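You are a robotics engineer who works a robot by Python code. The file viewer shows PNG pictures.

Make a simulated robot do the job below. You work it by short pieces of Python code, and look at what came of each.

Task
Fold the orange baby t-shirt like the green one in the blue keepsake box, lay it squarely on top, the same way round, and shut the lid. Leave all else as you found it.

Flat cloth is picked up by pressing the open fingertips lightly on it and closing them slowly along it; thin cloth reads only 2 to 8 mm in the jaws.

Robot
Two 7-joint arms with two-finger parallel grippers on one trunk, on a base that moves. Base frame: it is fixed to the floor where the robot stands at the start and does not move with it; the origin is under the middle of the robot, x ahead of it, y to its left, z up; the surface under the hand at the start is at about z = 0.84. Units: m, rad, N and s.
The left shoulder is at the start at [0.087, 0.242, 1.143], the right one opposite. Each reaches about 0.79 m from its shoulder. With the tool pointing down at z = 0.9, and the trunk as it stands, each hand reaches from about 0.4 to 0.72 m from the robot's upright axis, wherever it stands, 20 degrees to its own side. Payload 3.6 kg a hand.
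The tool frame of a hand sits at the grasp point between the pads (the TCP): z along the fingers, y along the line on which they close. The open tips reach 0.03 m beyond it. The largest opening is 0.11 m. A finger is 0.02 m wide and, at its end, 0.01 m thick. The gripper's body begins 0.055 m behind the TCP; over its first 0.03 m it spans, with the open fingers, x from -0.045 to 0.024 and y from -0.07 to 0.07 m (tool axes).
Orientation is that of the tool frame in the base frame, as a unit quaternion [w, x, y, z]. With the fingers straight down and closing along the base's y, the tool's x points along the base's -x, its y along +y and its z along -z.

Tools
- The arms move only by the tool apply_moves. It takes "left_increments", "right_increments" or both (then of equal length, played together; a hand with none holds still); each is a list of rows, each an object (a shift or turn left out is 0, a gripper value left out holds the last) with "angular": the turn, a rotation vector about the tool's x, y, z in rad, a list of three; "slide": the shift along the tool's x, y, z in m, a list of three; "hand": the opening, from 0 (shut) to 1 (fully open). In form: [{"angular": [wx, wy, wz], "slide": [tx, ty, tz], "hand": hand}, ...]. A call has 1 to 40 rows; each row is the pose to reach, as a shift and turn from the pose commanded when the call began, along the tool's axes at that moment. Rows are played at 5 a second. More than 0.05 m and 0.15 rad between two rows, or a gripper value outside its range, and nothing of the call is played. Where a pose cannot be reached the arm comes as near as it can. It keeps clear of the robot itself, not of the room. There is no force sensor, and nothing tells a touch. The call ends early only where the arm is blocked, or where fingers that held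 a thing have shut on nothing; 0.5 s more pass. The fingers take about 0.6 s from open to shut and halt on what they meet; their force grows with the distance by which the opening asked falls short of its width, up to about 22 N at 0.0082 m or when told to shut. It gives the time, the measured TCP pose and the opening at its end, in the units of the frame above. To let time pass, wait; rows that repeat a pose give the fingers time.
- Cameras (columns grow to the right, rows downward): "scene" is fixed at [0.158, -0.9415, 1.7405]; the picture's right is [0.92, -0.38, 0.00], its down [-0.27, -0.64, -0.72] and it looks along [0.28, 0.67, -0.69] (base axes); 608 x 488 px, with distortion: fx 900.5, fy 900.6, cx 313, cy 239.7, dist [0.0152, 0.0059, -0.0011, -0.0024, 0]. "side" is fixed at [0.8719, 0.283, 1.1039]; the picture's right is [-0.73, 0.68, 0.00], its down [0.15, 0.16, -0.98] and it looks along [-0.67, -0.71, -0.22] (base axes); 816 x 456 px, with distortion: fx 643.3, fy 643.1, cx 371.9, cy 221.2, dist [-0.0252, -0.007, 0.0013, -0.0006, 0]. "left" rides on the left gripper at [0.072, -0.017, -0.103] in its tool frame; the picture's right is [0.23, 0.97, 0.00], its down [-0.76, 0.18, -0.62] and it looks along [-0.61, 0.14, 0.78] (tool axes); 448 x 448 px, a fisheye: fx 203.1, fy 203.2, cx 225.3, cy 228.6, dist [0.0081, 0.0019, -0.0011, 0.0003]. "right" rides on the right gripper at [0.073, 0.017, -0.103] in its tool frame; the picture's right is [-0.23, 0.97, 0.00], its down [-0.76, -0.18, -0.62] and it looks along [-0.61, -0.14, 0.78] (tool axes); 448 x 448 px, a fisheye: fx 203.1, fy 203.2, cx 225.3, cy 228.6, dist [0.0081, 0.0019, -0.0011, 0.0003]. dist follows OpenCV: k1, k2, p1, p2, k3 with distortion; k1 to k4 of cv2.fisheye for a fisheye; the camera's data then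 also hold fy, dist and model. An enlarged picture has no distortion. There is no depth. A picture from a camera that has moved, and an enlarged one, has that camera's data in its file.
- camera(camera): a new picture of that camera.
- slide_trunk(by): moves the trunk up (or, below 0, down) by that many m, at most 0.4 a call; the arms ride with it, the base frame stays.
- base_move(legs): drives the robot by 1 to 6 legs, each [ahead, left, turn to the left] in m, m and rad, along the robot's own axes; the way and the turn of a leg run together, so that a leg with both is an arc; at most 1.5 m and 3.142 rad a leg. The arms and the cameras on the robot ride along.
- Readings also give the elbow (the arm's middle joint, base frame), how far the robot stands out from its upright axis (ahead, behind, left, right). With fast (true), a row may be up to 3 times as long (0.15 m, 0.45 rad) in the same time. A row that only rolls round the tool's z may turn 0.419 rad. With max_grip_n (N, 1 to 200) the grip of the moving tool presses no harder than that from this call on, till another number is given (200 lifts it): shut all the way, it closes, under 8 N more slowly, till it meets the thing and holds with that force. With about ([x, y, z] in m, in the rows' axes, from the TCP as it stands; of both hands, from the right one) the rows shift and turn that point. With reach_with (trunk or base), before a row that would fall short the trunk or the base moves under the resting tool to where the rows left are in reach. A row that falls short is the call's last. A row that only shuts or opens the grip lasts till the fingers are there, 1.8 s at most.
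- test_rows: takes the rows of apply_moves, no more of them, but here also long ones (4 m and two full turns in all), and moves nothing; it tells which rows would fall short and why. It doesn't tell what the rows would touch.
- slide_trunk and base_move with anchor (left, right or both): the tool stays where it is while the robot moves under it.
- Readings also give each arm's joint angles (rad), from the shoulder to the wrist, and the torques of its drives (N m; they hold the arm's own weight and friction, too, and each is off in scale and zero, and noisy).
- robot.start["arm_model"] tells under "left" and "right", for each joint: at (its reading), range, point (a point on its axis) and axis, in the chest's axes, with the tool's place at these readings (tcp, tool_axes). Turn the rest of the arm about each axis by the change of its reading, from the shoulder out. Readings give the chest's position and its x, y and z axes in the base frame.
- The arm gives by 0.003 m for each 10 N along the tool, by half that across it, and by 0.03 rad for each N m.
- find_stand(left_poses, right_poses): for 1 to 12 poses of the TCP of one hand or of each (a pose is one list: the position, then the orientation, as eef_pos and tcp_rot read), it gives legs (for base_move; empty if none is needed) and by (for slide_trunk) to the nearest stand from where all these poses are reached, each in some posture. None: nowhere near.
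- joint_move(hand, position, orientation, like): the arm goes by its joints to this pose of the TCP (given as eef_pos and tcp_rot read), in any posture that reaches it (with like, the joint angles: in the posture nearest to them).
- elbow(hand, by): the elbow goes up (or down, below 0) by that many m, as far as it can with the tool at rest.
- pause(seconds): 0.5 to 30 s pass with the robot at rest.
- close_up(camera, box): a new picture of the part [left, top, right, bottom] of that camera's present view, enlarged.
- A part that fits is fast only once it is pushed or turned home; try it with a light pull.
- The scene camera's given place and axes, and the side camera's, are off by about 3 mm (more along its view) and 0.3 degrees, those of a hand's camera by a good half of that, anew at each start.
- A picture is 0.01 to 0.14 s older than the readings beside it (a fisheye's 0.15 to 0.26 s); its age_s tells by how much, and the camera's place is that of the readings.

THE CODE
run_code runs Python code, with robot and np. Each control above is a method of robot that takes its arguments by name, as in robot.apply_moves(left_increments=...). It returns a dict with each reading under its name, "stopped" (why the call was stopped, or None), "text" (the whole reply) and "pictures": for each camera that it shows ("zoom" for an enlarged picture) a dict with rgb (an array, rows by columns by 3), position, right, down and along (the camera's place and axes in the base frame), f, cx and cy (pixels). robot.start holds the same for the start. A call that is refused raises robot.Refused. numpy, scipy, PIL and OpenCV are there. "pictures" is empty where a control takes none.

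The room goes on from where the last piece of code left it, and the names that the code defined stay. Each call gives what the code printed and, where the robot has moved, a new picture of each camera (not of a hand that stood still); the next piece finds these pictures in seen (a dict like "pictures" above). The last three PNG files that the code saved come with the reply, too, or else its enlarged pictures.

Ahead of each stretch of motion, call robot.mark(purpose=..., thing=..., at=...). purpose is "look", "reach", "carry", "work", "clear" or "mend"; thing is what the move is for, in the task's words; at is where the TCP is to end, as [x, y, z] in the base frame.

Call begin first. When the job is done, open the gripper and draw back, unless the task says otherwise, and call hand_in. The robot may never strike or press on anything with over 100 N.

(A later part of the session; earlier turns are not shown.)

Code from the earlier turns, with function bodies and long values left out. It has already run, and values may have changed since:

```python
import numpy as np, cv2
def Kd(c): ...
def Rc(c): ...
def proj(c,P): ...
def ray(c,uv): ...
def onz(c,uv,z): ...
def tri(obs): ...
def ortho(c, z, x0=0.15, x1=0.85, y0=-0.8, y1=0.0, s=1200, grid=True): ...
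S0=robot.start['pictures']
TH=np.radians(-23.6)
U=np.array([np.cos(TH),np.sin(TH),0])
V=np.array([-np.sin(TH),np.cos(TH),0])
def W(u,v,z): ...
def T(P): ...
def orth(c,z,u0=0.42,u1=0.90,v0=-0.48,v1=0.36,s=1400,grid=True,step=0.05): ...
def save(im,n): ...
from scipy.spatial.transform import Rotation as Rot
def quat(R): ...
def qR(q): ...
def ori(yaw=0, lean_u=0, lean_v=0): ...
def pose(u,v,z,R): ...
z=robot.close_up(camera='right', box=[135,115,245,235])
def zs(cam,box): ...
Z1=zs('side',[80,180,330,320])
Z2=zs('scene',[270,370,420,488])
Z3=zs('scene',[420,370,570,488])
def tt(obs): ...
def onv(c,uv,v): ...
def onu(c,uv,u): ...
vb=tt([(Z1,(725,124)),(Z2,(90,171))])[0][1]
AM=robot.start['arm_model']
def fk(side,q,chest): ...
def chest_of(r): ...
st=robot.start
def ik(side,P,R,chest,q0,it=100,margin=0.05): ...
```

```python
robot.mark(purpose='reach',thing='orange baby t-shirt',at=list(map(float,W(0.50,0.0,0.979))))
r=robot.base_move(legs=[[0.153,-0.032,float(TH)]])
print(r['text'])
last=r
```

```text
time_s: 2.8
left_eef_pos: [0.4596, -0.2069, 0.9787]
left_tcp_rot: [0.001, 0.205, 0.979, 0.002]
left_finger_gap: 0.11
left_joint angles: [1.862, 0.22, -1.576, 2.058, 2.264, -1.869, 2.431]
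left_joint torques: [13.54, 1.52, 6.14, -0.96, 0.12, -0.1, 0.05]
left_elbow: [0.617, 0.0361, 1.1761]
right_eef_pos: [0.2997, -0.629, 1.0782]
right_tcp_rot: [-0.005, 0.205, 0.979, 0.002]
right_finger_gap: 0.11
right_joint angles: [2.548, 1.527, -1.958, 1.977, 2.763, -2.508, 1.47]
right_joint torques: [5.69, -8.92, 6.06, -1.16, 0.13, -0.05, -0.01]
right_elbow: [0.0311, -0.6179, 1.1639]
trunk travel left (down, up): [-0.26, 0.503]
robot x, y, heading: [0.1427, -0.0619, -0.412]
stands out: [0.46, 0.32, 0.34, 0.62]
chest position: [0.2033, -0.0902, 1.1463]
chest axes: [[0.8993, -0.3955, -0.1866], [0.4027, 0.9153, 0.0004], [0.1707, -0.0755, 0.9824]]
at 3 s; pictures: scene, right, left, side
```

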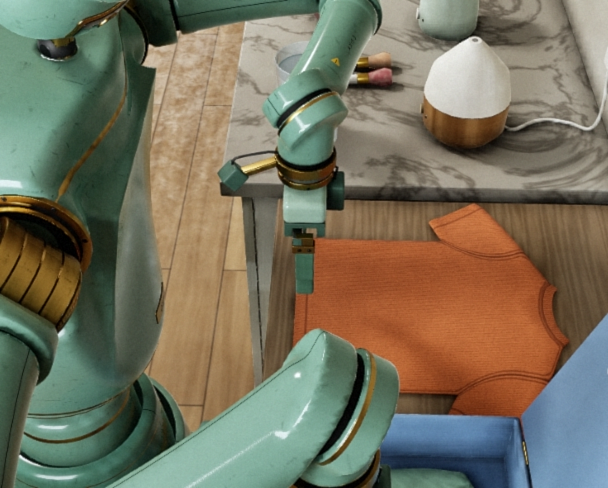

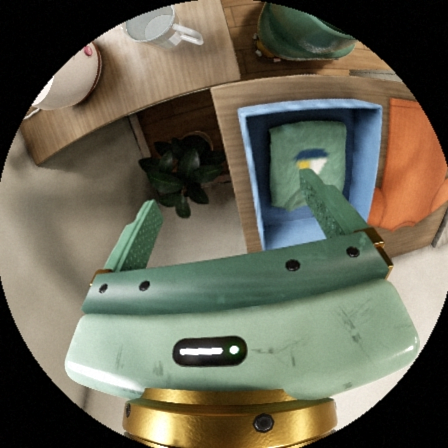

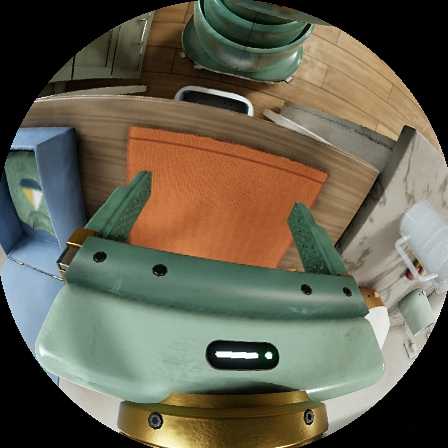

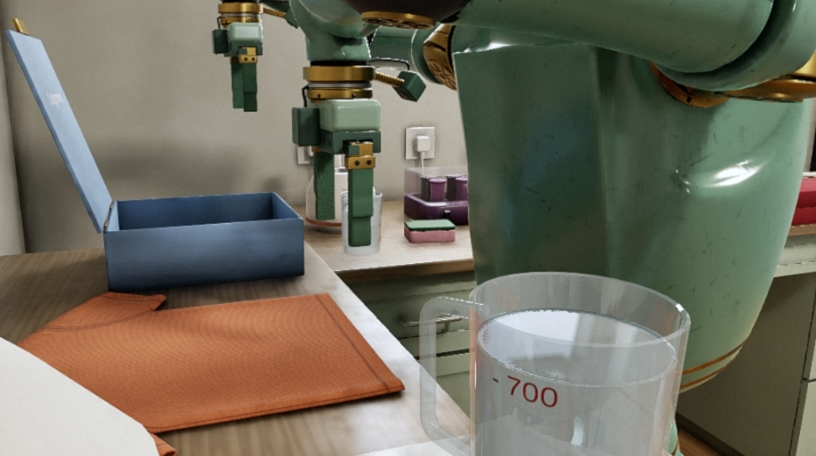

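```python
S1=dict(seen)
save(np.vstack([orth(seen['left'],0.842,u0=0.42,u1=0.75),orth(seen['right'],0.856,u0=0.42,u1=0.78)]),'a.png')
save(orth(seen['scene'],0.843),'b.png')
from scipy.spatial.transform import Slerp
from scipy.interpolate import PchipInterpolator
CMD={s:[np.array(last[s+'_eef_pos']),qR(last[s+'_tcp_rot']),1.0] for s in ['left','right']}
def rows_of(side,traj,cmd=None):
    p0,Ra,_=(cmd or CMD)[side]
    return [{'slide':list(map(float,Ra.T@(p-p0))),'angular':list(map(float,Rot.from_matrix(Ra.T@R).as_rotvec())),'hand':float(np.clip(h,0,1))} for p,R,h in traj]
def path(side,wps,n,ease=True,ts=None,start=None):
    # wps: (u,v,z,R,gap) ; smooth curve through them from the commanded pose
    p0,Ra,h0=start or CMD[side]
    P=[T(p0)]+[np.array(w[:3],float) for w in wps]
    Rs=[Ra]+[w[3] for w in wps]; H=[h0]+[w[4]/0.11 for w in wps]
    if ts is None:
        d=[np.linalg.norm(P[i+1]-P[i])+0.15*Rot.from_matrix(Rs[i].T@Rs[i+1]).magnitude()+1e-6 for i in range(len(wps))]
        ts=np.cumsum(d)/np.sum(d)
    ts=np.r_[0,ts]
    f=PchipInterpolator(ts,np.array(P)); g=PchipInterpolator(ts,H); sl=Slerp(ts,Rot.from_matrix(np.array(Rs)))
    x=np.arange(1,n+1)/n
    if ease: x=0.3*x+0.7*(0.5-0.5*np.cos(np.pi*x))
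    x=np.clip(x,0,ts[-1])
    return [(W(*f(t)),sl(t).as_matrix(),float(g(t))) for t in x]
def steps(side,tr):
    pr=[CMD[side]]+list(tr)
    return round(max(np.linalg.norm(pr[i+1][0]-pr[i][0]) for i in range(len(tr))),4),round(max(Rot.from_matrix(pr[i][1].T@pr[i+1][1]).magnitude() for i in range(len(tr))),3)
def kw(L,R):
    k={}
    if L is not None: k['left_increments']=rows_of('left',L)
    if R is not None: k['right_increments']=rows_of('right',R)
    return k
def test(L=None,R=None):
    print(robot.test_rows(**kw(L,R))['text'])
def show(r):
    for s in ['left','right']:
        p=np.array(r[s+'_eef_pos']);R=qR(r[s+'_tcp_rot'])
        print(s,'uvz',T(p),'err',T(p-CMD[s][0]),'roterr',T(Rot.from_matrix(R@CMD[s][1].T).as_rotvec()),'gap',r[s+'_finger_gap'],'elbow',T(r[s+'_elbow']))
        print('   q',r[s+'_joint angles'],'tau',r[s+'_joint torques'])
    print('t',r['time_s'],'stopped',r['stopped'],'chest',T(r['chest position']))
def go(L=None,R=None,**k):
    global last
    r=robot.apply_moves(**kw(L,R),**k)
    if L is not None: CMD['left']=list(L[-1])
    if R is not None: CMD['right']=list(R[-1])
    last=r; show(r)
    if r['stopped']: print(r['text'])
    return r
def sim(side,tr,every=3):
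    q=np.array(last[side+'_joint angles']);ch=chest_of(last)
    for i,(p,R,h) in enumerate(tr):
        q,e=ik(side,p,R,ch,q)
        if i%every==0 or i==len(tr)-1:
            pts=fk(side,q,ch)[2]; print(i,T(p),'e%.4f'%e,np.round(q,2),'elb',np.round(T(pts[3]),2),'wr',np.round(T(pts[5]),2))
zt=0.869
LA=path('left',[(0.66,0.14,0.96,ori(),0.05),(0.722,0.186,0.89,ori(),0.04)],14)
RA=path('right',[(0.50,-0.15,1.02,ori(),0.06),(0.497,0.08,0.93,ori(),0.04),(0.497,0.120,0.89,ori(),0.036)],14)
LF=path('left',[(0.722,0.186,zt,ori(),0.04),(0.722,0.10,0.94,ori(lean_v=-15),0),(0.722,0.0,0.88,ori(lean_v=-30),0)],8,start=LA[-1])
RF=path('right',[(0.497,0.12,zt,ori(),0.04),(0.497,0.10,0.89,ori(lean_v=-20),0),(0.497,0.05,0.875,ori(lean_v=-40),0)],8,start=RA[-1])
test(LA+LF,RA+RF)
sim('left',LA+LF);sim('right',RA+RF)
```

```text
every row is in reach
0 [0.5118 0.0024 0.9787] e0.0000 [ 1.86  0.25 -1.57  2.05  2.27 -1.88  2.4 ] elb [0.55 0.29 1.17] wr [0.51 0.   1.17]
3 [0.5584 0.0488 0.9767] e0.0000 [ 1.82  0.41 -1.55  2.01  2.26 -1.93  2.23] elb [0.54 0.34 1.16] wr [0.56 0.05 1.17]
6 [0.6232 0.1089 0.9682] e0.0000 [ 1.75  0.56 -1.51  1.87  2.24 -1.99  1.98] elb [0.52 0.38 1.14] wr [0.62 0.11 1.16]
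9 [0.6818 0.1572 0.9459] e0.0000 [ 1.66  0.6  -1.45  1.66  2.16 -2.01  1.72] elb [0.51 0.39 1.12] wr [0.68 0.16 1.14]
12 [0.7166 0.1824 0.8984] e0.0000 [ 1.54  0.58 -1.41  1.49  2.02 -1.94  1.52] elb [0.51 0.39 1.09] wr [0.72 0.18 1.09]
15 [0.722  0.1771 0.8798] e0.0000 [ 1.52  0.53 -1.44  1.43  1.97 -1.96  1.53] elb [0.52 0.37 1.08] wr [0.72 0.16 1.07]
18 [0.722  0.0703 0.9348] e0.0001 [ 1.74  0.1  -1.65  1.16  2.22 -2.25  1.85] elb [0.56 0.24 1.14] wr [0.72 0.01 1.11]
21 [ 0.722 -0.     0.88 ] e0.0000 [ 1.61 -0.34 -1.73  0.54  2.08 -2.26  1.7 ] elb [0.52 0.11 1.1 ] wr [ 0.72 -0.1   1.04]
0 [ 0.5242 -0.4378  1.0765] e0.0000 [ 2.54  1.51 -1.96  2.03  2.75 -2.46  1.5 ] elb [ 0.28 -0.55  1.17] wr [ 0.53 -0.44  1.27]
3 [ 0.5113 -0.3237  1.0599] e0.0001 [ 2.48  1.32 -1.95  2.29  2.64 -2.11  1.67] elb [ 0.32 -0.54  1.2 ] wr [ 0.51 -0.32  1.25]
6 [ 0.5001 -0.1553  1.0214] e0.0000 [ 2.3   0.75 -1.88  2.36  2.39 -1.62  1.99] elb [ 0.46 -0.44  1.26] wr [ 0.5  -0.16  1.21]
9 [0.4974 0.0133 0.9658] e0.0002 [ 2.14  0.13 -1.85  2.05  2.23 -1.43  2.22] elb [ 0.53 -0.26  1.25] wr [0.5  0.01 1.16]
12 [0.497  0.1075 0.9045] e0.0000 [ 1.98 -0.18 -1.9   1.72  2.14 -1.4   2.23] elb [ 0.54 -0.16  1.2 ] wr [0.5  0.11 1.09]
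15 [0.497  0.1188 0.8711] e0.0000 [ 1.89 -0.19 -1.94  1.7   2.   -1.3   2.22] elb [ 0.54 -0.16  1.17] wr [0.5  0.11 1.06]
18 [0.497  0.086  0.8888] e0.0000 [ 1.78  0.18 -1.88  2.05  1.53 -0.99  2.23] elb [ 0.55 -0.27  1.14] wr [ 0.5  -0.    1.06]
21 [0.497 0.05  0.875] e0.0000 [ 1.61  0.44 -1.87  2.17  1.23 -0.79  2.12] elb [ 0.53 -0.35  1.09] wr [ 0.5  -0.07  1.02]
at 3 s; pictures: scene, side, a.png, b.png
```

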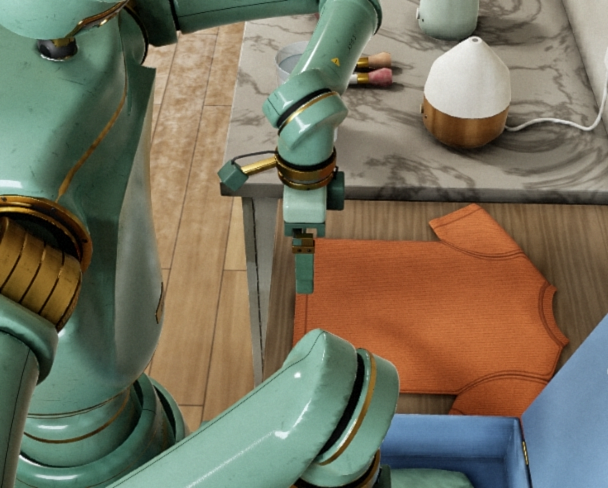

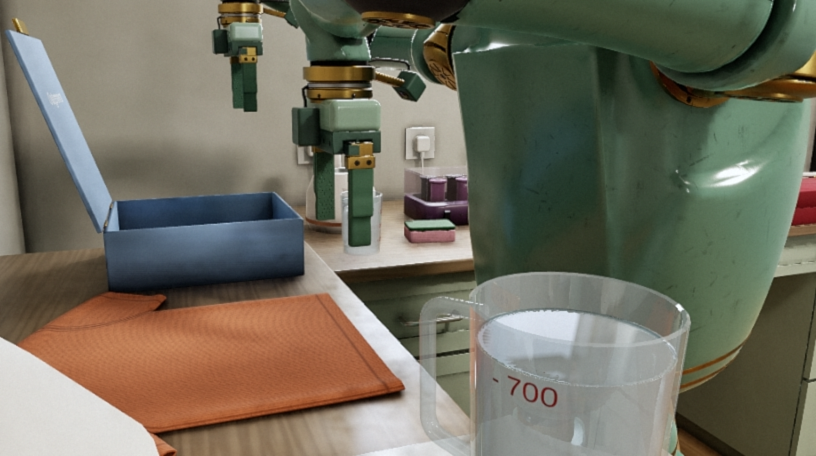

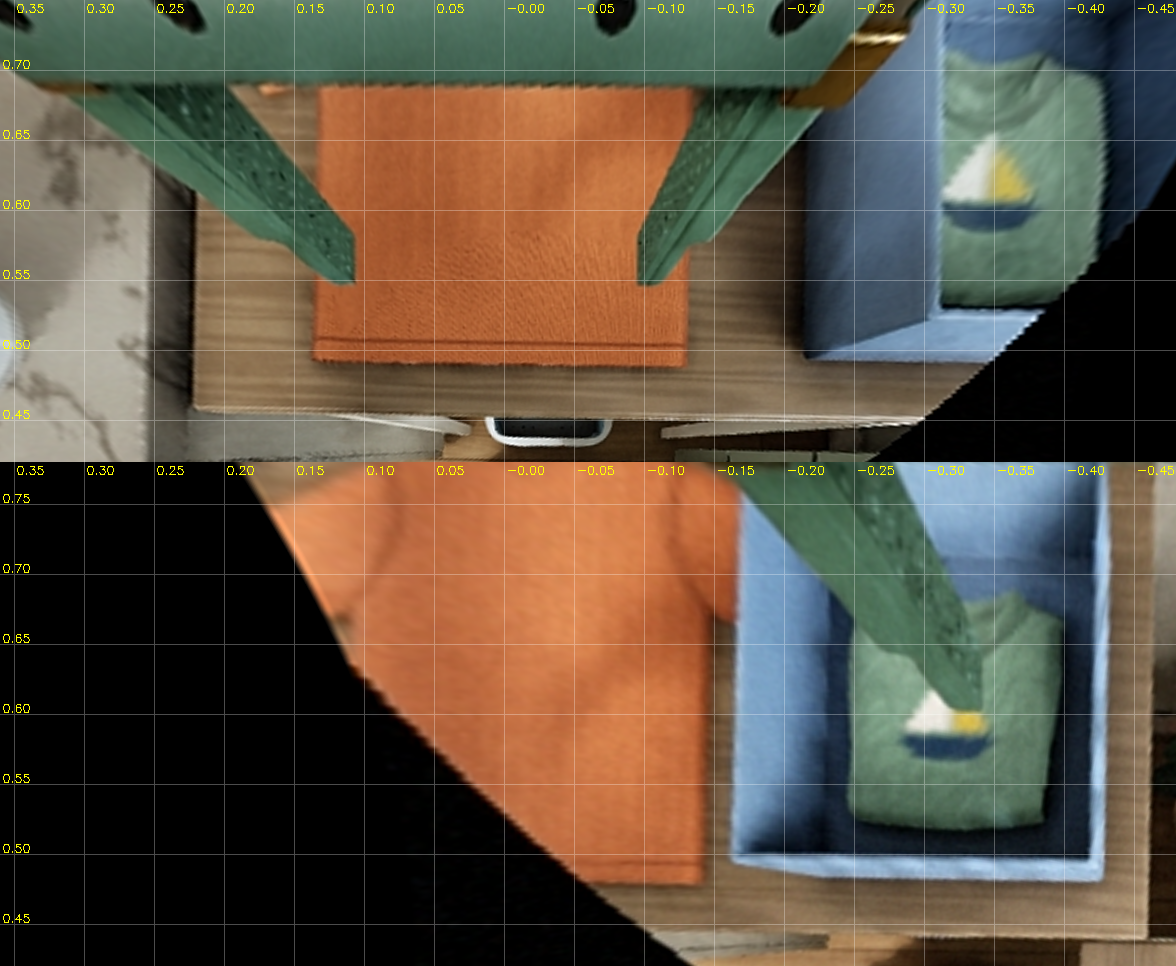

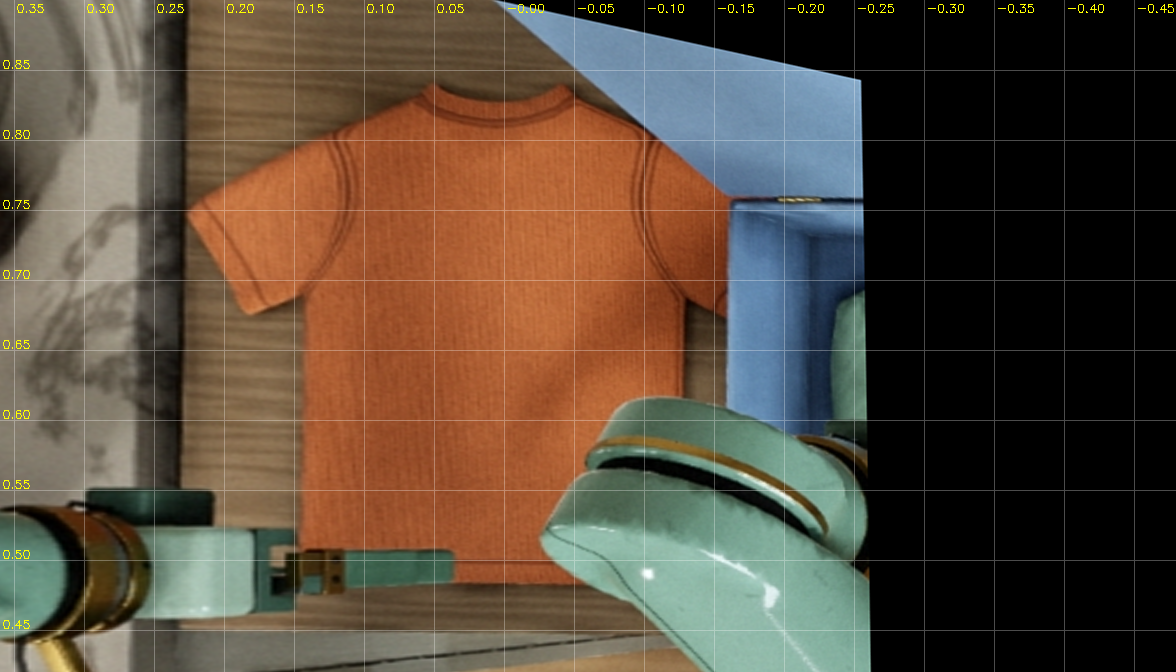

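```python
LA=path('left',[(0.64,0.12,0.965,ori(),0.06),(0.722,0.178,0.925,ori(),0.04)],17)
RA=path('right',[(0.505,-0.17,1.03,ori(),0.07),(0.50,0.06,0.955,ori(),0.04),(0.498,0.116,0.915,ori(),0.038)],17)
print(steps('left',LA),steps('right',RA))
if steps('right',RA)[0]>0.049:
    LA=path('left',[(0.64,0.12,0.965,ori(),0.06),(0.722,0.178,0.925,ori(),0.04)],19)
    RA=path('right',[(0.505,-0.17,1.03,ori(),0.07),(0.50,0.06,0.955,ori(),0.04),(0.498,0.116,0.915,ori(),0.038)],19)
robot.mark(purpose='reach',thing='left sleeve and left hem corner of the orange t-shirt',at=list(map(float,W(0.722,0.178,0.869))))
r=go(LA,RA)
```

```text
(np.float64(0.0236), 0.001) (np.float64(0.0496), 0.002)
left uvz [0.7215 0.1786 0.9249] err [-0.0005  0.0006 -0.0001] roterr [-0.0004  0.002  -0.0009] gap 0.0395 elbow [0.5183 0.3847 1.1071]
   q [1.614, 0.571, -1.436, 1.473, 2.093, -1.974, 1.539] tau [17.31, 1.33, 6.13, 0.04, 0.07, -0.07, 0.0]
right uvz [0.4977 0.1166 0.9155] err [-0.0003  0.0006  0.0005] roterr [-0.0039 -0.0008  0.001 ] gap 0.0391 elbow [ 0.5329 -0.1512  1.207 ]
   q [2.007, -0.208, -1.885, 1.684, 2.19, -1.41, 2.211] tau [11.17, 2.69, 5.85, -1.8, 0.05, -0.03, -0.01]
t 7.7 stopped None chest [ 0.2223 -0.0008  1.146 ]
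at 8 s; pictures: scene, right, left, side
```

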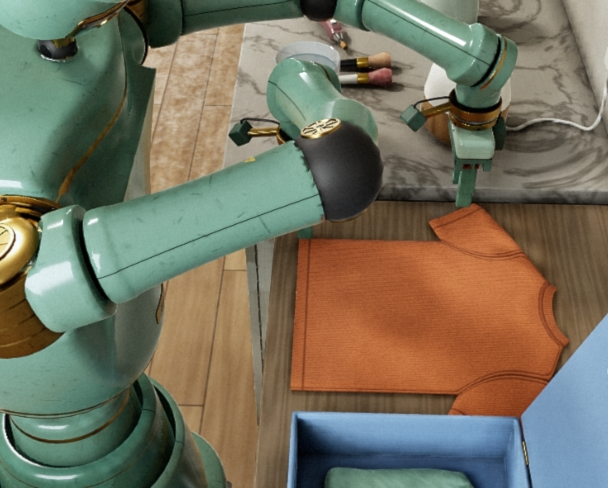

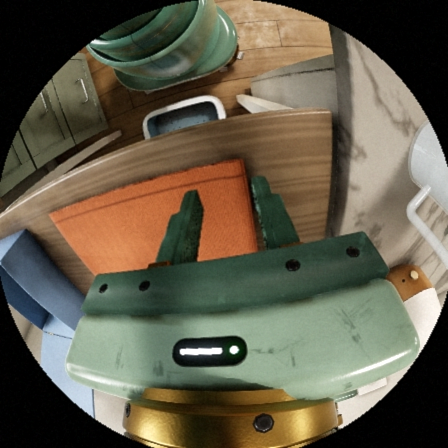

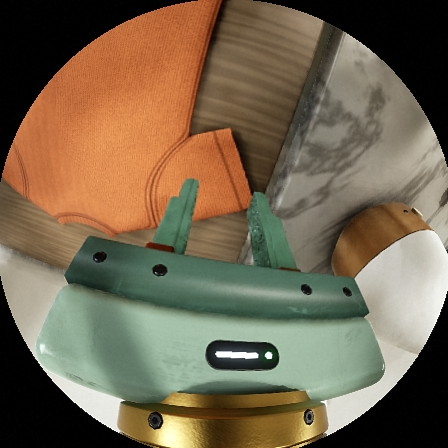

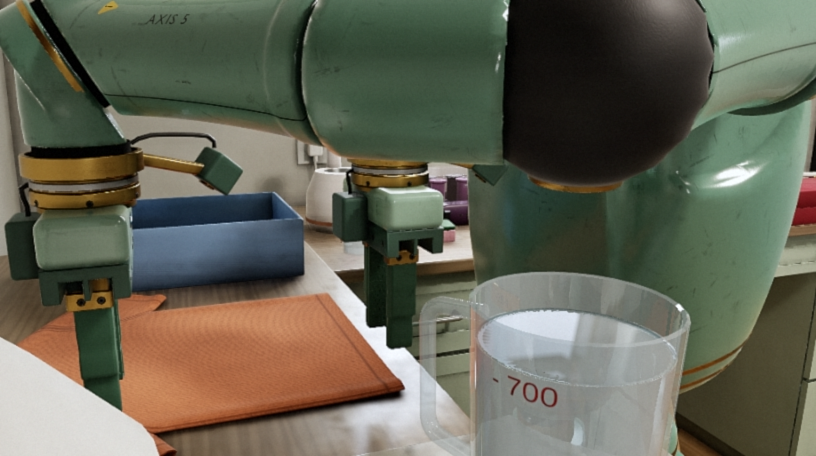

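```python
def ov(c,z,uc,vc,rects=(),hw=0.08,s=3500):
    im=orth(c,z,u0=uc-hw,u1=uc+hw,v0=vc-hw,v1=vc+hw,s=s,step=0.02)
    for (u,v,g) in rects:
        for sg in (1,-1):
            a=(int((vc+hw-(v+sg*g/2))*s),int((uc+hw-(u+0.01))*s)); b=(int((vc+hw-(v+sg*(g/2+0.01)))*s),int((uc+hw-(u-0.01))*s))
            cv2.rectangle(im,a,b,(0,255,255),1)
    return im
save(np.hstack([ov(seen['left'],0.843,0.72,0.17,[(0.722,0.178,0.04)]),ov(seen['right'],0.843,0.50,0.12,[(0.498,0.116,0.038)])]),'a.png')
S2=dict(seen)
# table height in each hand's own frame from parallax
print('left: sleeve inner corner', tt([(seen['left'],(231,128)),(S0['scene'],(429,222))]))
print('right: hem corner', tt([(seen['right'],(243,159)),(S0['side'],(404,388))]), tt([(seen['right'],(243,159)),(S1['left'],(328,173))]))
print('right: hem R corner', tt([(seen['right'],(50,213)),(S1['right'],(390,99))]))
z=zs('side',[330,290,450,410]);save(z['rgb'],'b.png')
p=np.array(last['right_eef_pos']);R=qR(last['right_tcp_rot'])
print(proj(z,[p+R@np.array([x,y,0.03]) for x in(-.01,.01) for y in (-0.0295,-0.0195,0.0195,0.0295)]))
Z4=z
```

```text
left: sleeve inner corner (array([0.6767, 0.1727, 0.8521]), array([0.002, 0.002]))
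right: hem corner (array([0.4885, 0.1351, 0.8395]), array([0.0006, 0.0006])) (array([0.4902, 0.1357, 0.8398]), array([0.0023, 0.0023]))
right: hem R corner (array([ 0.4811, -0.1281,  0.8424]), array([0.0011, 0.0011]))
[[315.4857 118.7021]
 [329.1253 133.6189]
 [386.7499 196.6396]
 [402.7772 214.1678]
 [392.8382 108.5844]
 [407.5445 123.175 ]
 [469.6187 184.7609]
 [486.8674 201.8738]]
at 8 s; pictures: a.png, b.png
```

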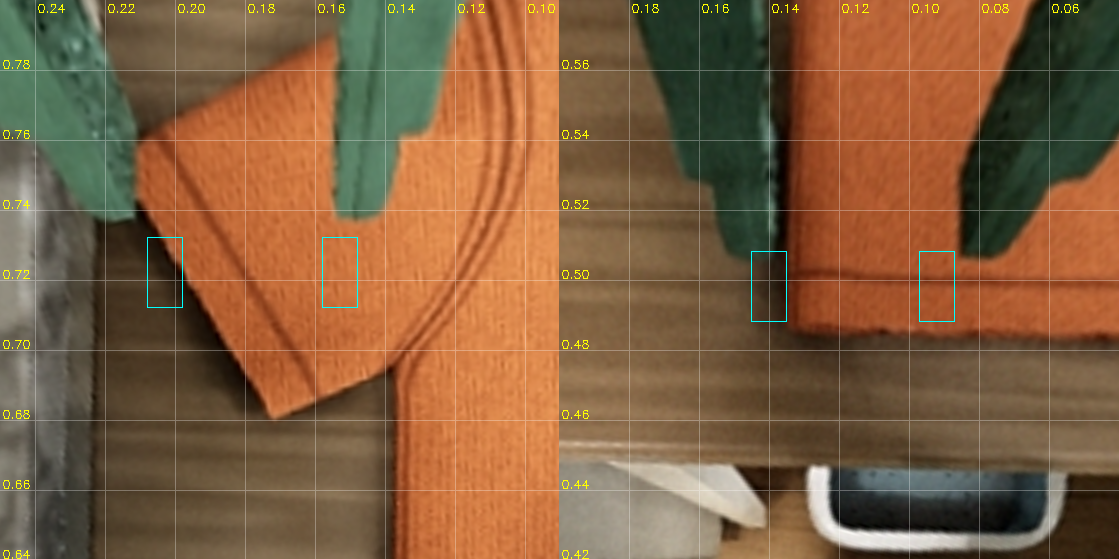

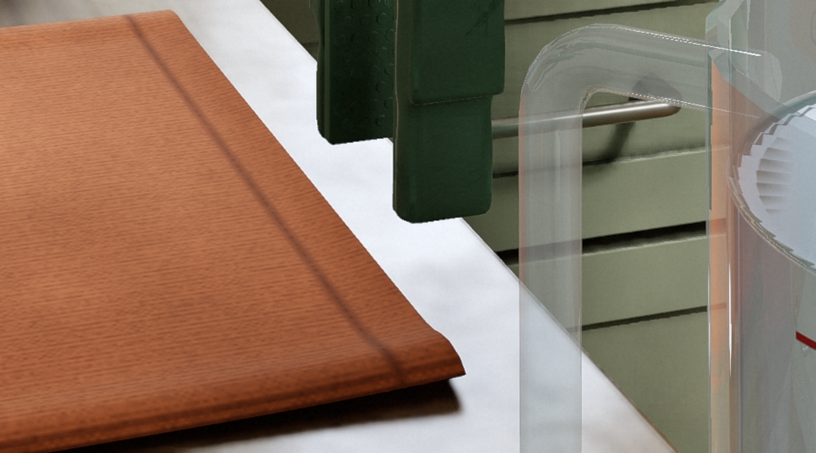

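```python
LA=path('left',[(0.727,0.178,0.885,ori(),0.04),(0.727,0.178,0.870,ori(),0.04)],7,ts=[0.55,1])
RA=path('right',[(0.502,0.117,0.885,ori(),0.035),(0.502,0.117,0.870,ori(),0.035)],7,ts=[0.55,1])
r=go(LA,RA)
z=zs('side',[330,320,450,420]);save(z['rgb'],'a.png')
save(zs('left',[150,130,330,270])['rgb'],'b.png')
save(zs('right',[130,130,310,270])['rgb'],'c.png')
```

```text
left uvz [0.7264 0.1774 0.8707] err [-0.0006 -0.0006  0.0007] roterr [-0.0004  0.002  -0.0029] gap 0.0395 elbow [0.5165 0.3761 1.076 ]
   q [1.504, 0.543, -1.433, 1.41, 1.953, -1.871, 1.452] tau [17.11, 1.63, 6.07, 0.22, 0.18, -0.12, -0.04]
right uvz [0.5023 0.1177 0.8708] err [0.0003 0.0007 0.0008] roterr [-0.0047  0.0031 -0.0009] gap 0.0351 elbow [ 0.5366 -0.1442  1.1768]
   q [1.911, -0.234, -1.957, 1.635, 2.091, -1.356, 2.19] tau [10.66, 1.32, 5.51, -1.46, 0.03, -0.05, -0.07]
t 10.0 stopped None chest [ 0.2222 -0.0008  1.146 ]
at 10 s; pictures: scene, right, left, side, a.png, b.png, c.png
```

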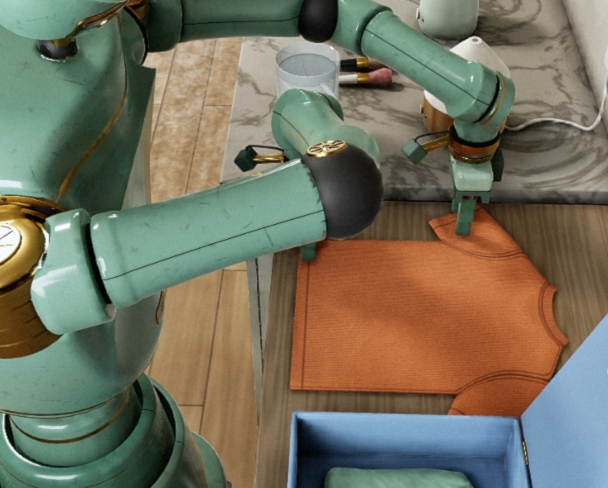

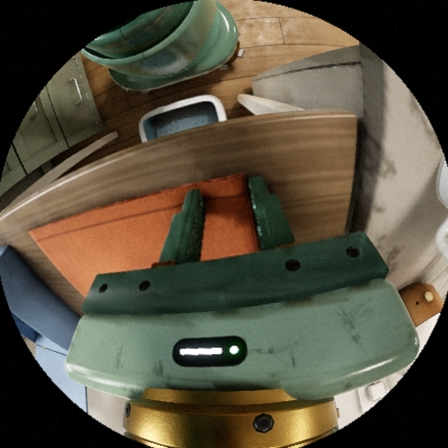

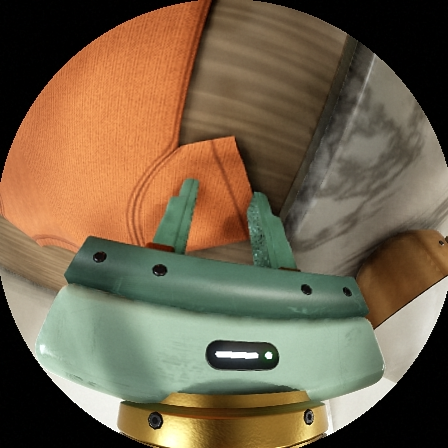

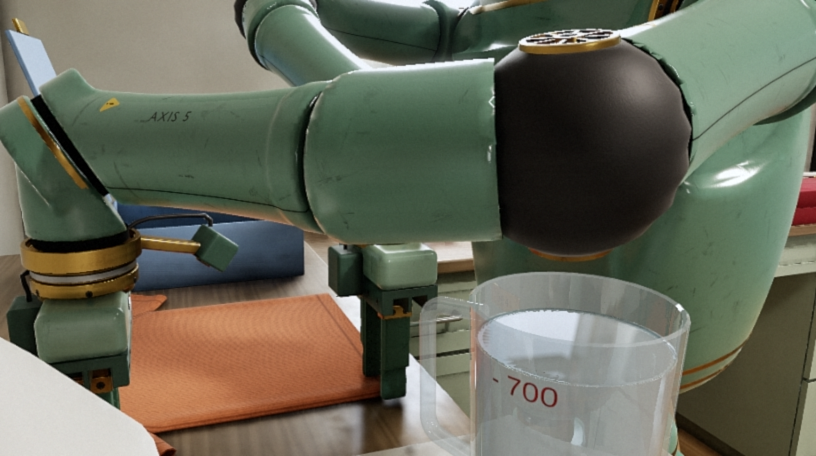

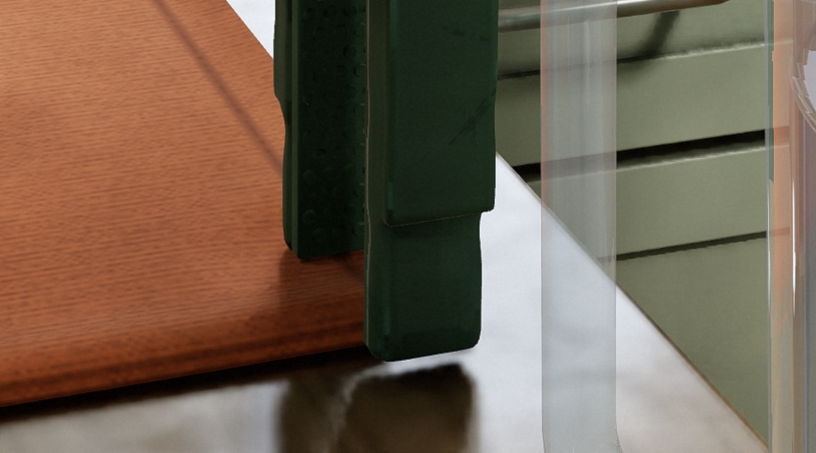

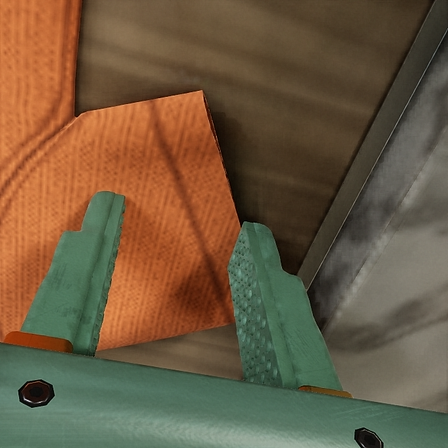

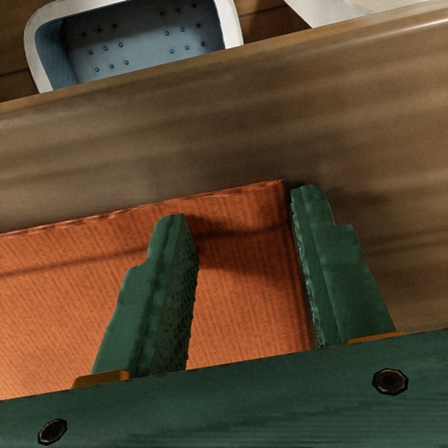

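```python
S3=dict(seen)
def plane_scan(c1,c2,u0,u1,v0,v1,zs_=np.arange(0.825,0.86,0.001)):
    out=[]
    for z in zs_:
        a=cv2.cvtColor(orth(c1,z,u0,u1,v0,v1,s=2000,grid=False),cv2.COLOR_RGB2GRAY).astype(np.float32)
        b=cv2.cvtColor(orth(c2,z,u0,u1,v0,v1,s=2000,grid=False),cv2.COLOR_RGB2GRAY).astype(np.float32)
        a=cv2.GaussianBlur(a,(0,0),1.5)-cv2.GaussianBlur(a,(0,0),8);b=cv2.GaussianBlur(b,(0,0),1.5)-cv2.GaussianBlur(b,(0,0),8)
        out.append(np.corrcoef(a.ravel(),b.ravel())[0,1])
    i=int(np.argmax(out)); return round(zs_[i],4),round(out[i],2)
print('L table',plane_scan(S2['left'],S3['left'],0.58,0.66,0.15,0.21))
print('L sleeve',plane_scan(S2['left'],S3['left'],0.675,0.712,0.15,0.20))
print('L armseam',plane_scan(S2['left'],S3['left'],0.69,0.76,0.09,0.13))
print('L side edge',plane_scan(S2['left'],S3['left'],0.6,0.68,0.12,0.145))
print('R table',plane_scan(S2['right'],S3['right'],0.44,0.48,0.03,0.2))
print('R hem',plane_scan(S2['right'],S3['right'],0.48,0.51,0.0,0.08))
z=zs('scene',[420,170,510,250]);save(z['rgb'],'a.png')
p=np.array(last['left_eef_pos']);R=qR(last['left_tcp_rot'])
print(proj(z,[p+R@np.array([x,y,0.03]) for x in(-.01,.01) for y in (-0.0295,0.0195)]))
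save(np.hstack([ov(S2['left'],0.843,0.72,0.17,[(0.727,0.178,0.04)]),ov(S3['left'],0.843,0.72,0.17,[(0.727,0.178,0.04)])]),'b.png')
```

```text
L table (np.float64(0.829), np.float64(0.64))
L sleeve (np.float64(0.843), np.float64(0.91))
L armseam (np.float64(0.845), np.float64(0.87))
L side edge (np.float64(0.842), np.float64(0.96))
R table (np.float64(0.86), np.float64(0.61))
R hem (np.float64(0.848), np.float64(0.86))
[[347.3507 424.0081]
 [325.6752 285.8309]
 [263.1933 422.7383]
 [243.7504 284.6216]]
at 10 s; pictures: a.png, b.png
```

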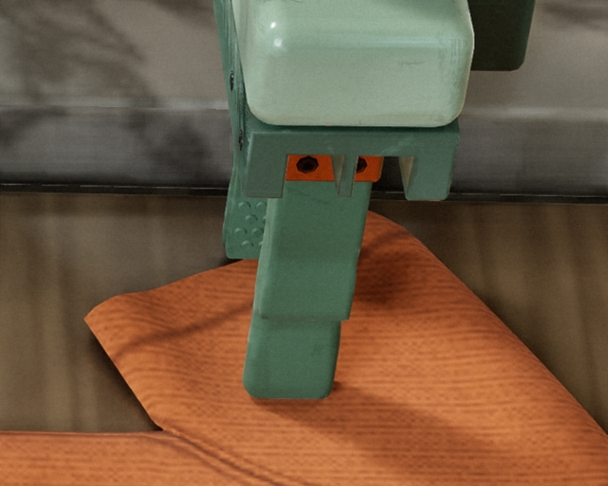

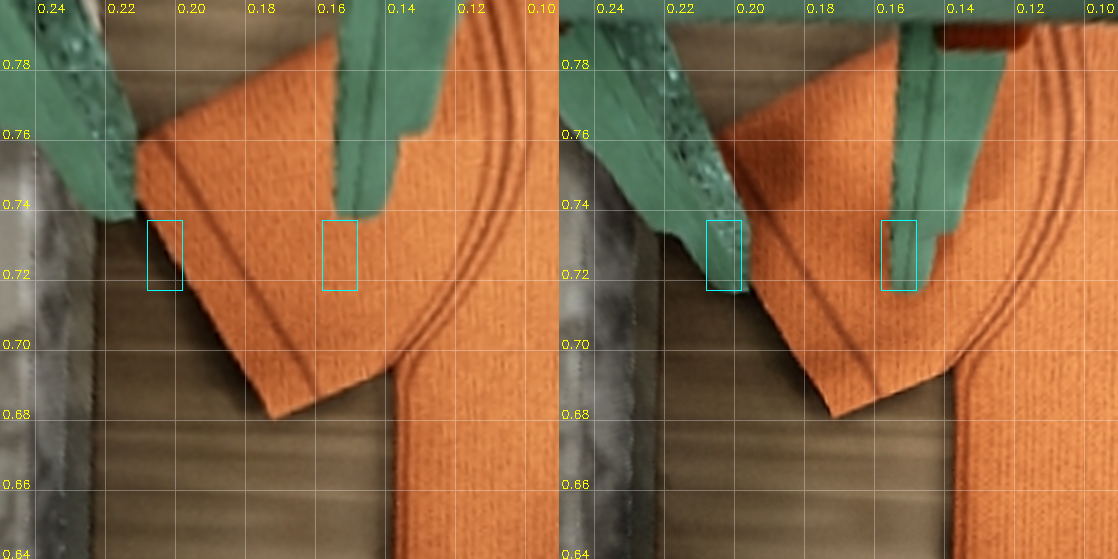

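```python
L=[(W(0.727,0.178,0.868),ori(),0.04/0.11),(W(0.727,0.178,0.867),ori(),0.04/0.11)]+[(W(0.727,0.178,0.867),ori(),g/0.11) for g in (0.035,0.03,0.025,0.02,0.015,0.008,0,0)]
Rr=[(W(0.502,0.117,0.869),ori(),0.035/0.11),(W(0.502,0.117,0.868),ori(),0.035/0.11)]+[(W(0.502,0.117,0.868),ori(),g/0.11) for g in (0.031,0.027,0.023,0.019,0.014,0.008,0,0)]
r=go(L,Rr)
save(zs('side',[300,300,450,420])['rgb'],'a.png')
save(np.hstack([zs('left',[150,130,330,270])['rgb'],zs('right',[130,130,310,270])['rgb']]),'b.png')
save(zs('scene',[400,170,530,270])['rgb'],'c.png')
```

```text
left uvz [0.7265 0.1772 0.8693] err [-0.0005 -0.0008  0.0023] roterr [ 0.0012 -0.0059  0.003 ] gap 0.0032 elbow [0.5166 0.3762 1.0749]
   q [1.503, 0.543, -1.433, 1.41, 1.943, -1.864, 1.456] tau [15.52, 1.77, 5.51, 0.33, 0.05, -0.04, -0.04]
right uvz [0.502  0.1173 0.8703] err [0.     0.0003 0.0023] roterr [0.    0.    0.001] gap 0.0088 elbow [ 0.5362 -0.1454  1.176 ]
   q [1.909, -0.23, -1.958, 1.639, 2.084, -1.351, 2.19] tau [9.85, 1.27, 4.6, -1.37, -0.09, 0.16, 0.01]
t 17.9 stopped None chest [ 0.2218 -0.0011  1.1458]
at 18 s; pictures: scene, right, left, side, a.png, b.png, c.png
```

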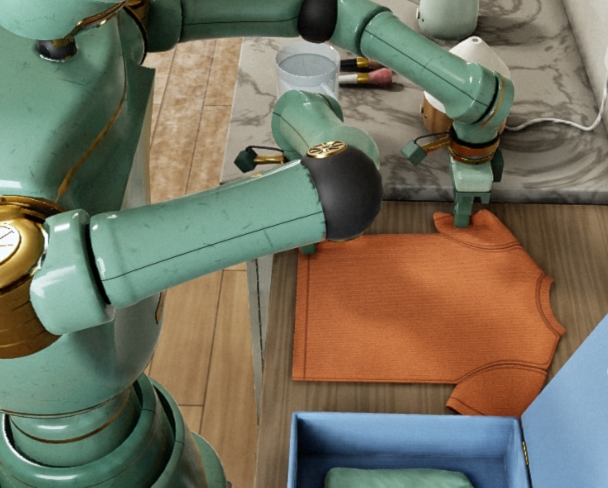

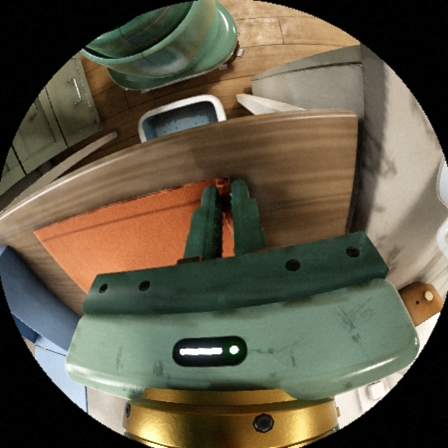

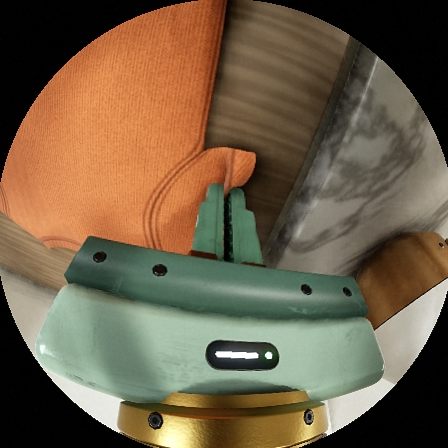

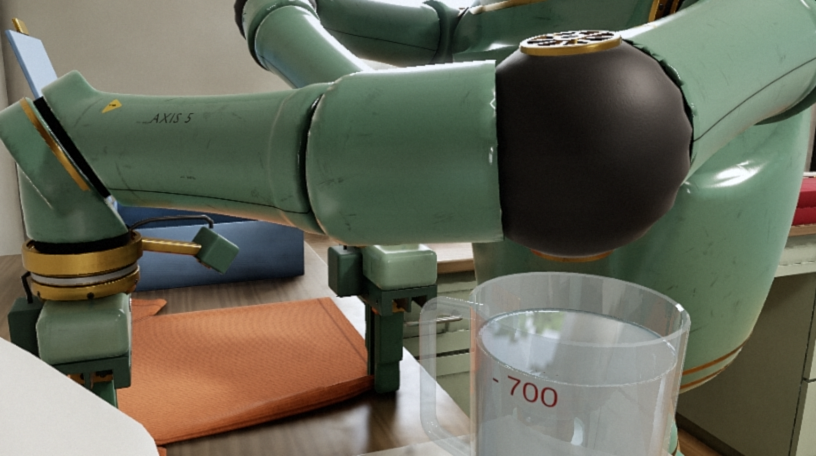

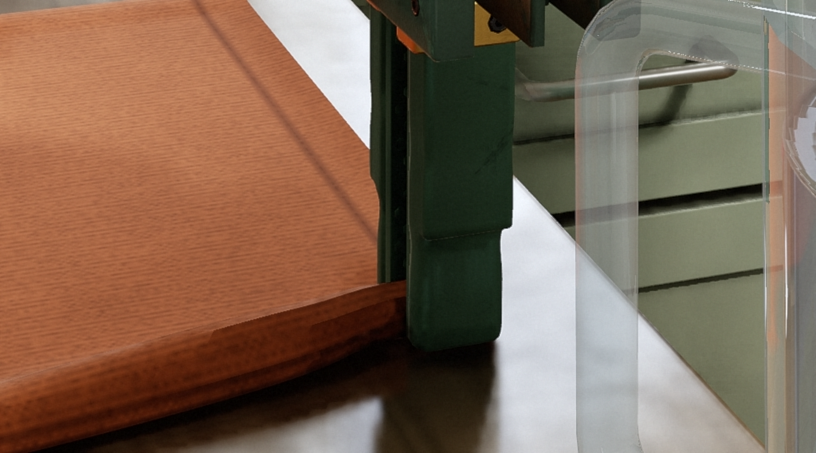

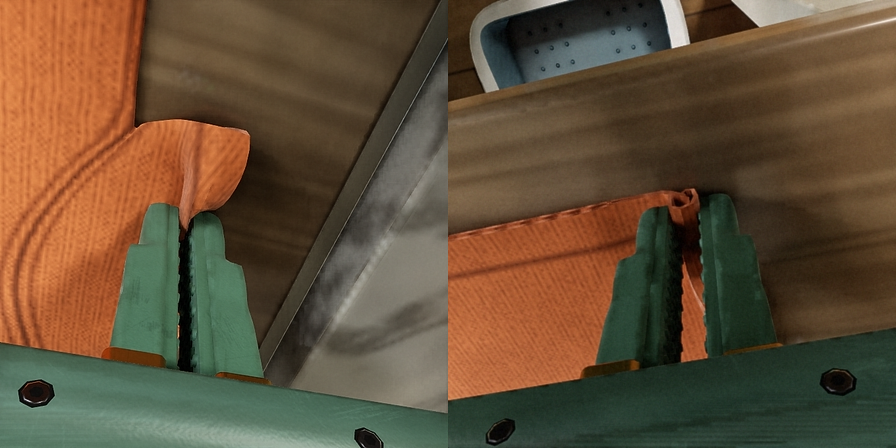

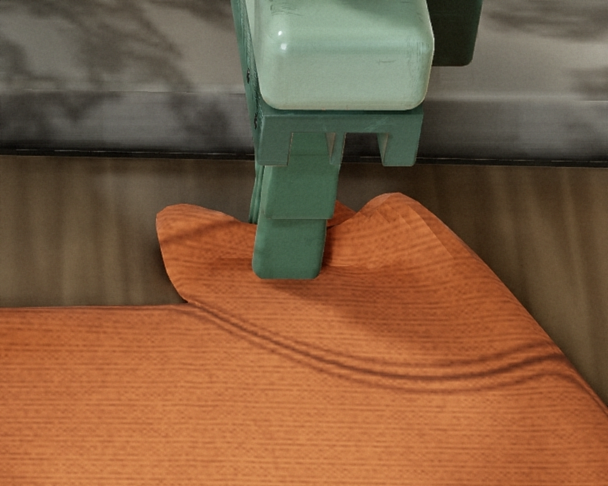

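```python
S4=dict(seen)
def osc(c=None,z=0.843,**k):
    d=dict(u0=0.42,u1=0.90,v0=-0.26,v1=0.28,s=1800,step=0.02);d.update(k)
    return orth(c or seen['scene'],z,**d)
save(osc(),'a.png')
save(np.hstack([ov(seen['left'],0.843,0.72,0.14,hw=0.12,s=2400),ov(seen['right'],0.843,0.52,0.0,hw=0.16,s=1800)]),'b.png')
```

```text
at 18 s; pictures: a.png, b.png
```

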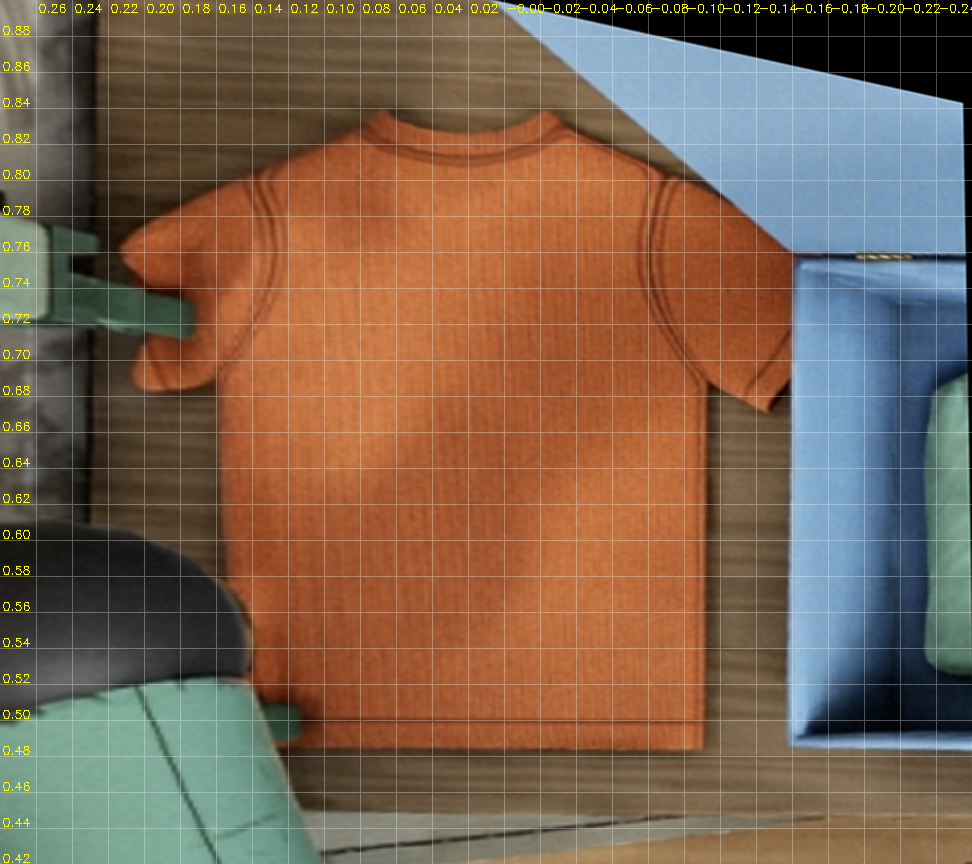

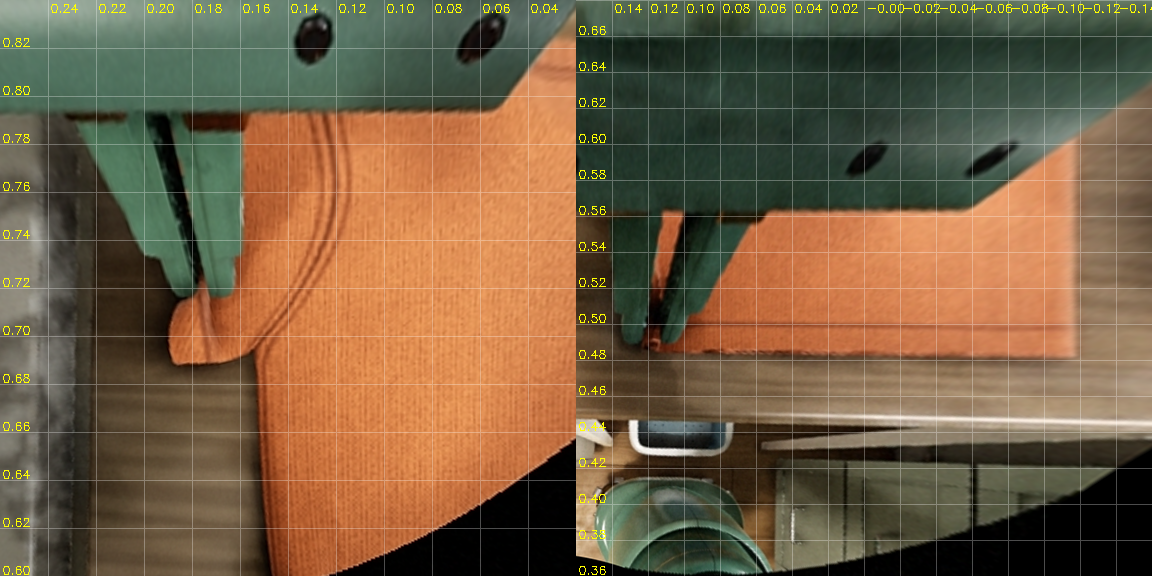

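```python
def tip(u,v,z,R,g=0.0):
    return (W(u,v,z)-0.03*R[:,2],R,g/0.11)
def ez(n,a=0.3):
    x=np.arange(1,n+1)/n; return a*x+(1-a)*(0.5-0.5*np.cos(np.pi*x))
L=[];Rr=[]
for s in ez(16):
    ph=np.pi*s
    v0,v1=0.178,0.012
    L.append(tip(0.727,(v0+v1)/2+(v0-v1)/2*np.cos(ph),0.838+0.019*s+0.062*np.sin(ph),ori(lean_v=-38*s,lean_u=-8*s)))
    v0,v1=0.117,0.068
    Rr.append(tip(0.502,(v0+v1)/2+(v0-v1)/2*np.cos(ph),0.839+0.018*s+0.016*np.sin(ph),ori(lean_v=-42*s)))
t=robot.test_rows(**kw(L,Rr))['text'];print(t)
sim('left',L,5);sim('right',Rr,5)
if t.startswith('every row'):
    robot.mark(purpose='work',thing='left side of the orange t-shirt, folded in',at=list(map(float,L[-1][0])))
    r=go(L,Rr)
    save(osc(),'a.png')
    save(np.hstack([zs('left',[130,100,350,290])['rgb'],zs('right',[110,100,330,290])['rgb']]),'b.png')
    save(zs('side',[60,260,440,456])['rgb'],'c.png')
```

```text
every row is in reach
0 [0.7269 0.1772 0.8734] e0.0001 [ 1.52  0.53 -1.44  1.41  1.95 -1.88  1.47] elb [0.52 0.37 1.08] wr [0.73 0.17 1.06]
5 [0.7256 0.1311 0.9267] e0.0000 [ 1.7   0.36 -1.57  1.38  2.08 -2.1   1.73] elb [0.54 0.32 1.12] wr [0.72 0.09 1.11]
10 [0.7239 0.0219 0.9222] e0.0000 [ 1.74 -0.13 -1.75  0.96  2.15 -2.27  1.87] elb [0.55 0.17 1.13] wr [ 0.7  -0.07  1.09]
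15 [ 0.7228 -0.0063  0.8804] e0.0013 [ 1.51 -0.38 -1.57  0.58  1.79 -2.42  1.8 ] elb [0.51 0.1  1.07] wr [ 0.7  -0.12  1.03]
0 [0.502  0.1164 0.8707] e0.0001 [ 1.91 -0.21 -1.95  1.66  2.06 -1.33  2.19] elb [ 0.54 -0.15  1.18] wr [0.5  0.11 1.06]
5 [0.502  0.0979 0.8878] e0.0000 [ 1.89 -0.   -1.91  1.88  1.83 -1.15  2.21] elb [ 0.55 -0.21  1.17] wr [0.5  0.05 1.07]
10 [0.502  0.0594 0.8894] e0.0000 [ 1.74  0.32 -1.88  2.13  1.45 -0.92  2.17] elb [ 0.54 -0.32  1.13] wr [ 0.5  -0.04  1.05]
15 [0.502  0.0479 0.8793] e0.0001 [ 1.6   0.47 -1.85  2.17  1.24 -0.76  2.07] elb [ 0.53 -0.36  1.09] wr [ 0.5  -0.08  1.02]
left uvz [ 0.7219 -0.0064  0.8819] err [-0.001  -0.0002  0.0015] roterr [-0.0032  0.0013  0.0006] gap 0.0032 elbow [0.513  0.0944 1.0941]
   q [1.6, -0.394, -1.831, 0.571, 2.002, -2.278, 1.751] tau [16.67, 0.25, 2.46, -1.22, -0.37, -0.54, -0.02]
right uvz [0.5022 0.0483 0.8797] err [0.0002 0.0004 0.0004] roterr [0.002  0.001  0.0003] gap 0.0036 elbow [ 0.5243 -0.3602  1.0849]
   q [1.576, 0.473, -1.836, 2.171, 1.244, -0.773, 2.058] tau [11.62, -0.62, 5.95, 1.17, 0.04, 0.65, -0.06]
t 21.6 stopped None chest [ 0.2215 -0.001   1.1474]
at 22 s; pictures: scene, right, left, side, a.png, b.png, c.png
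```

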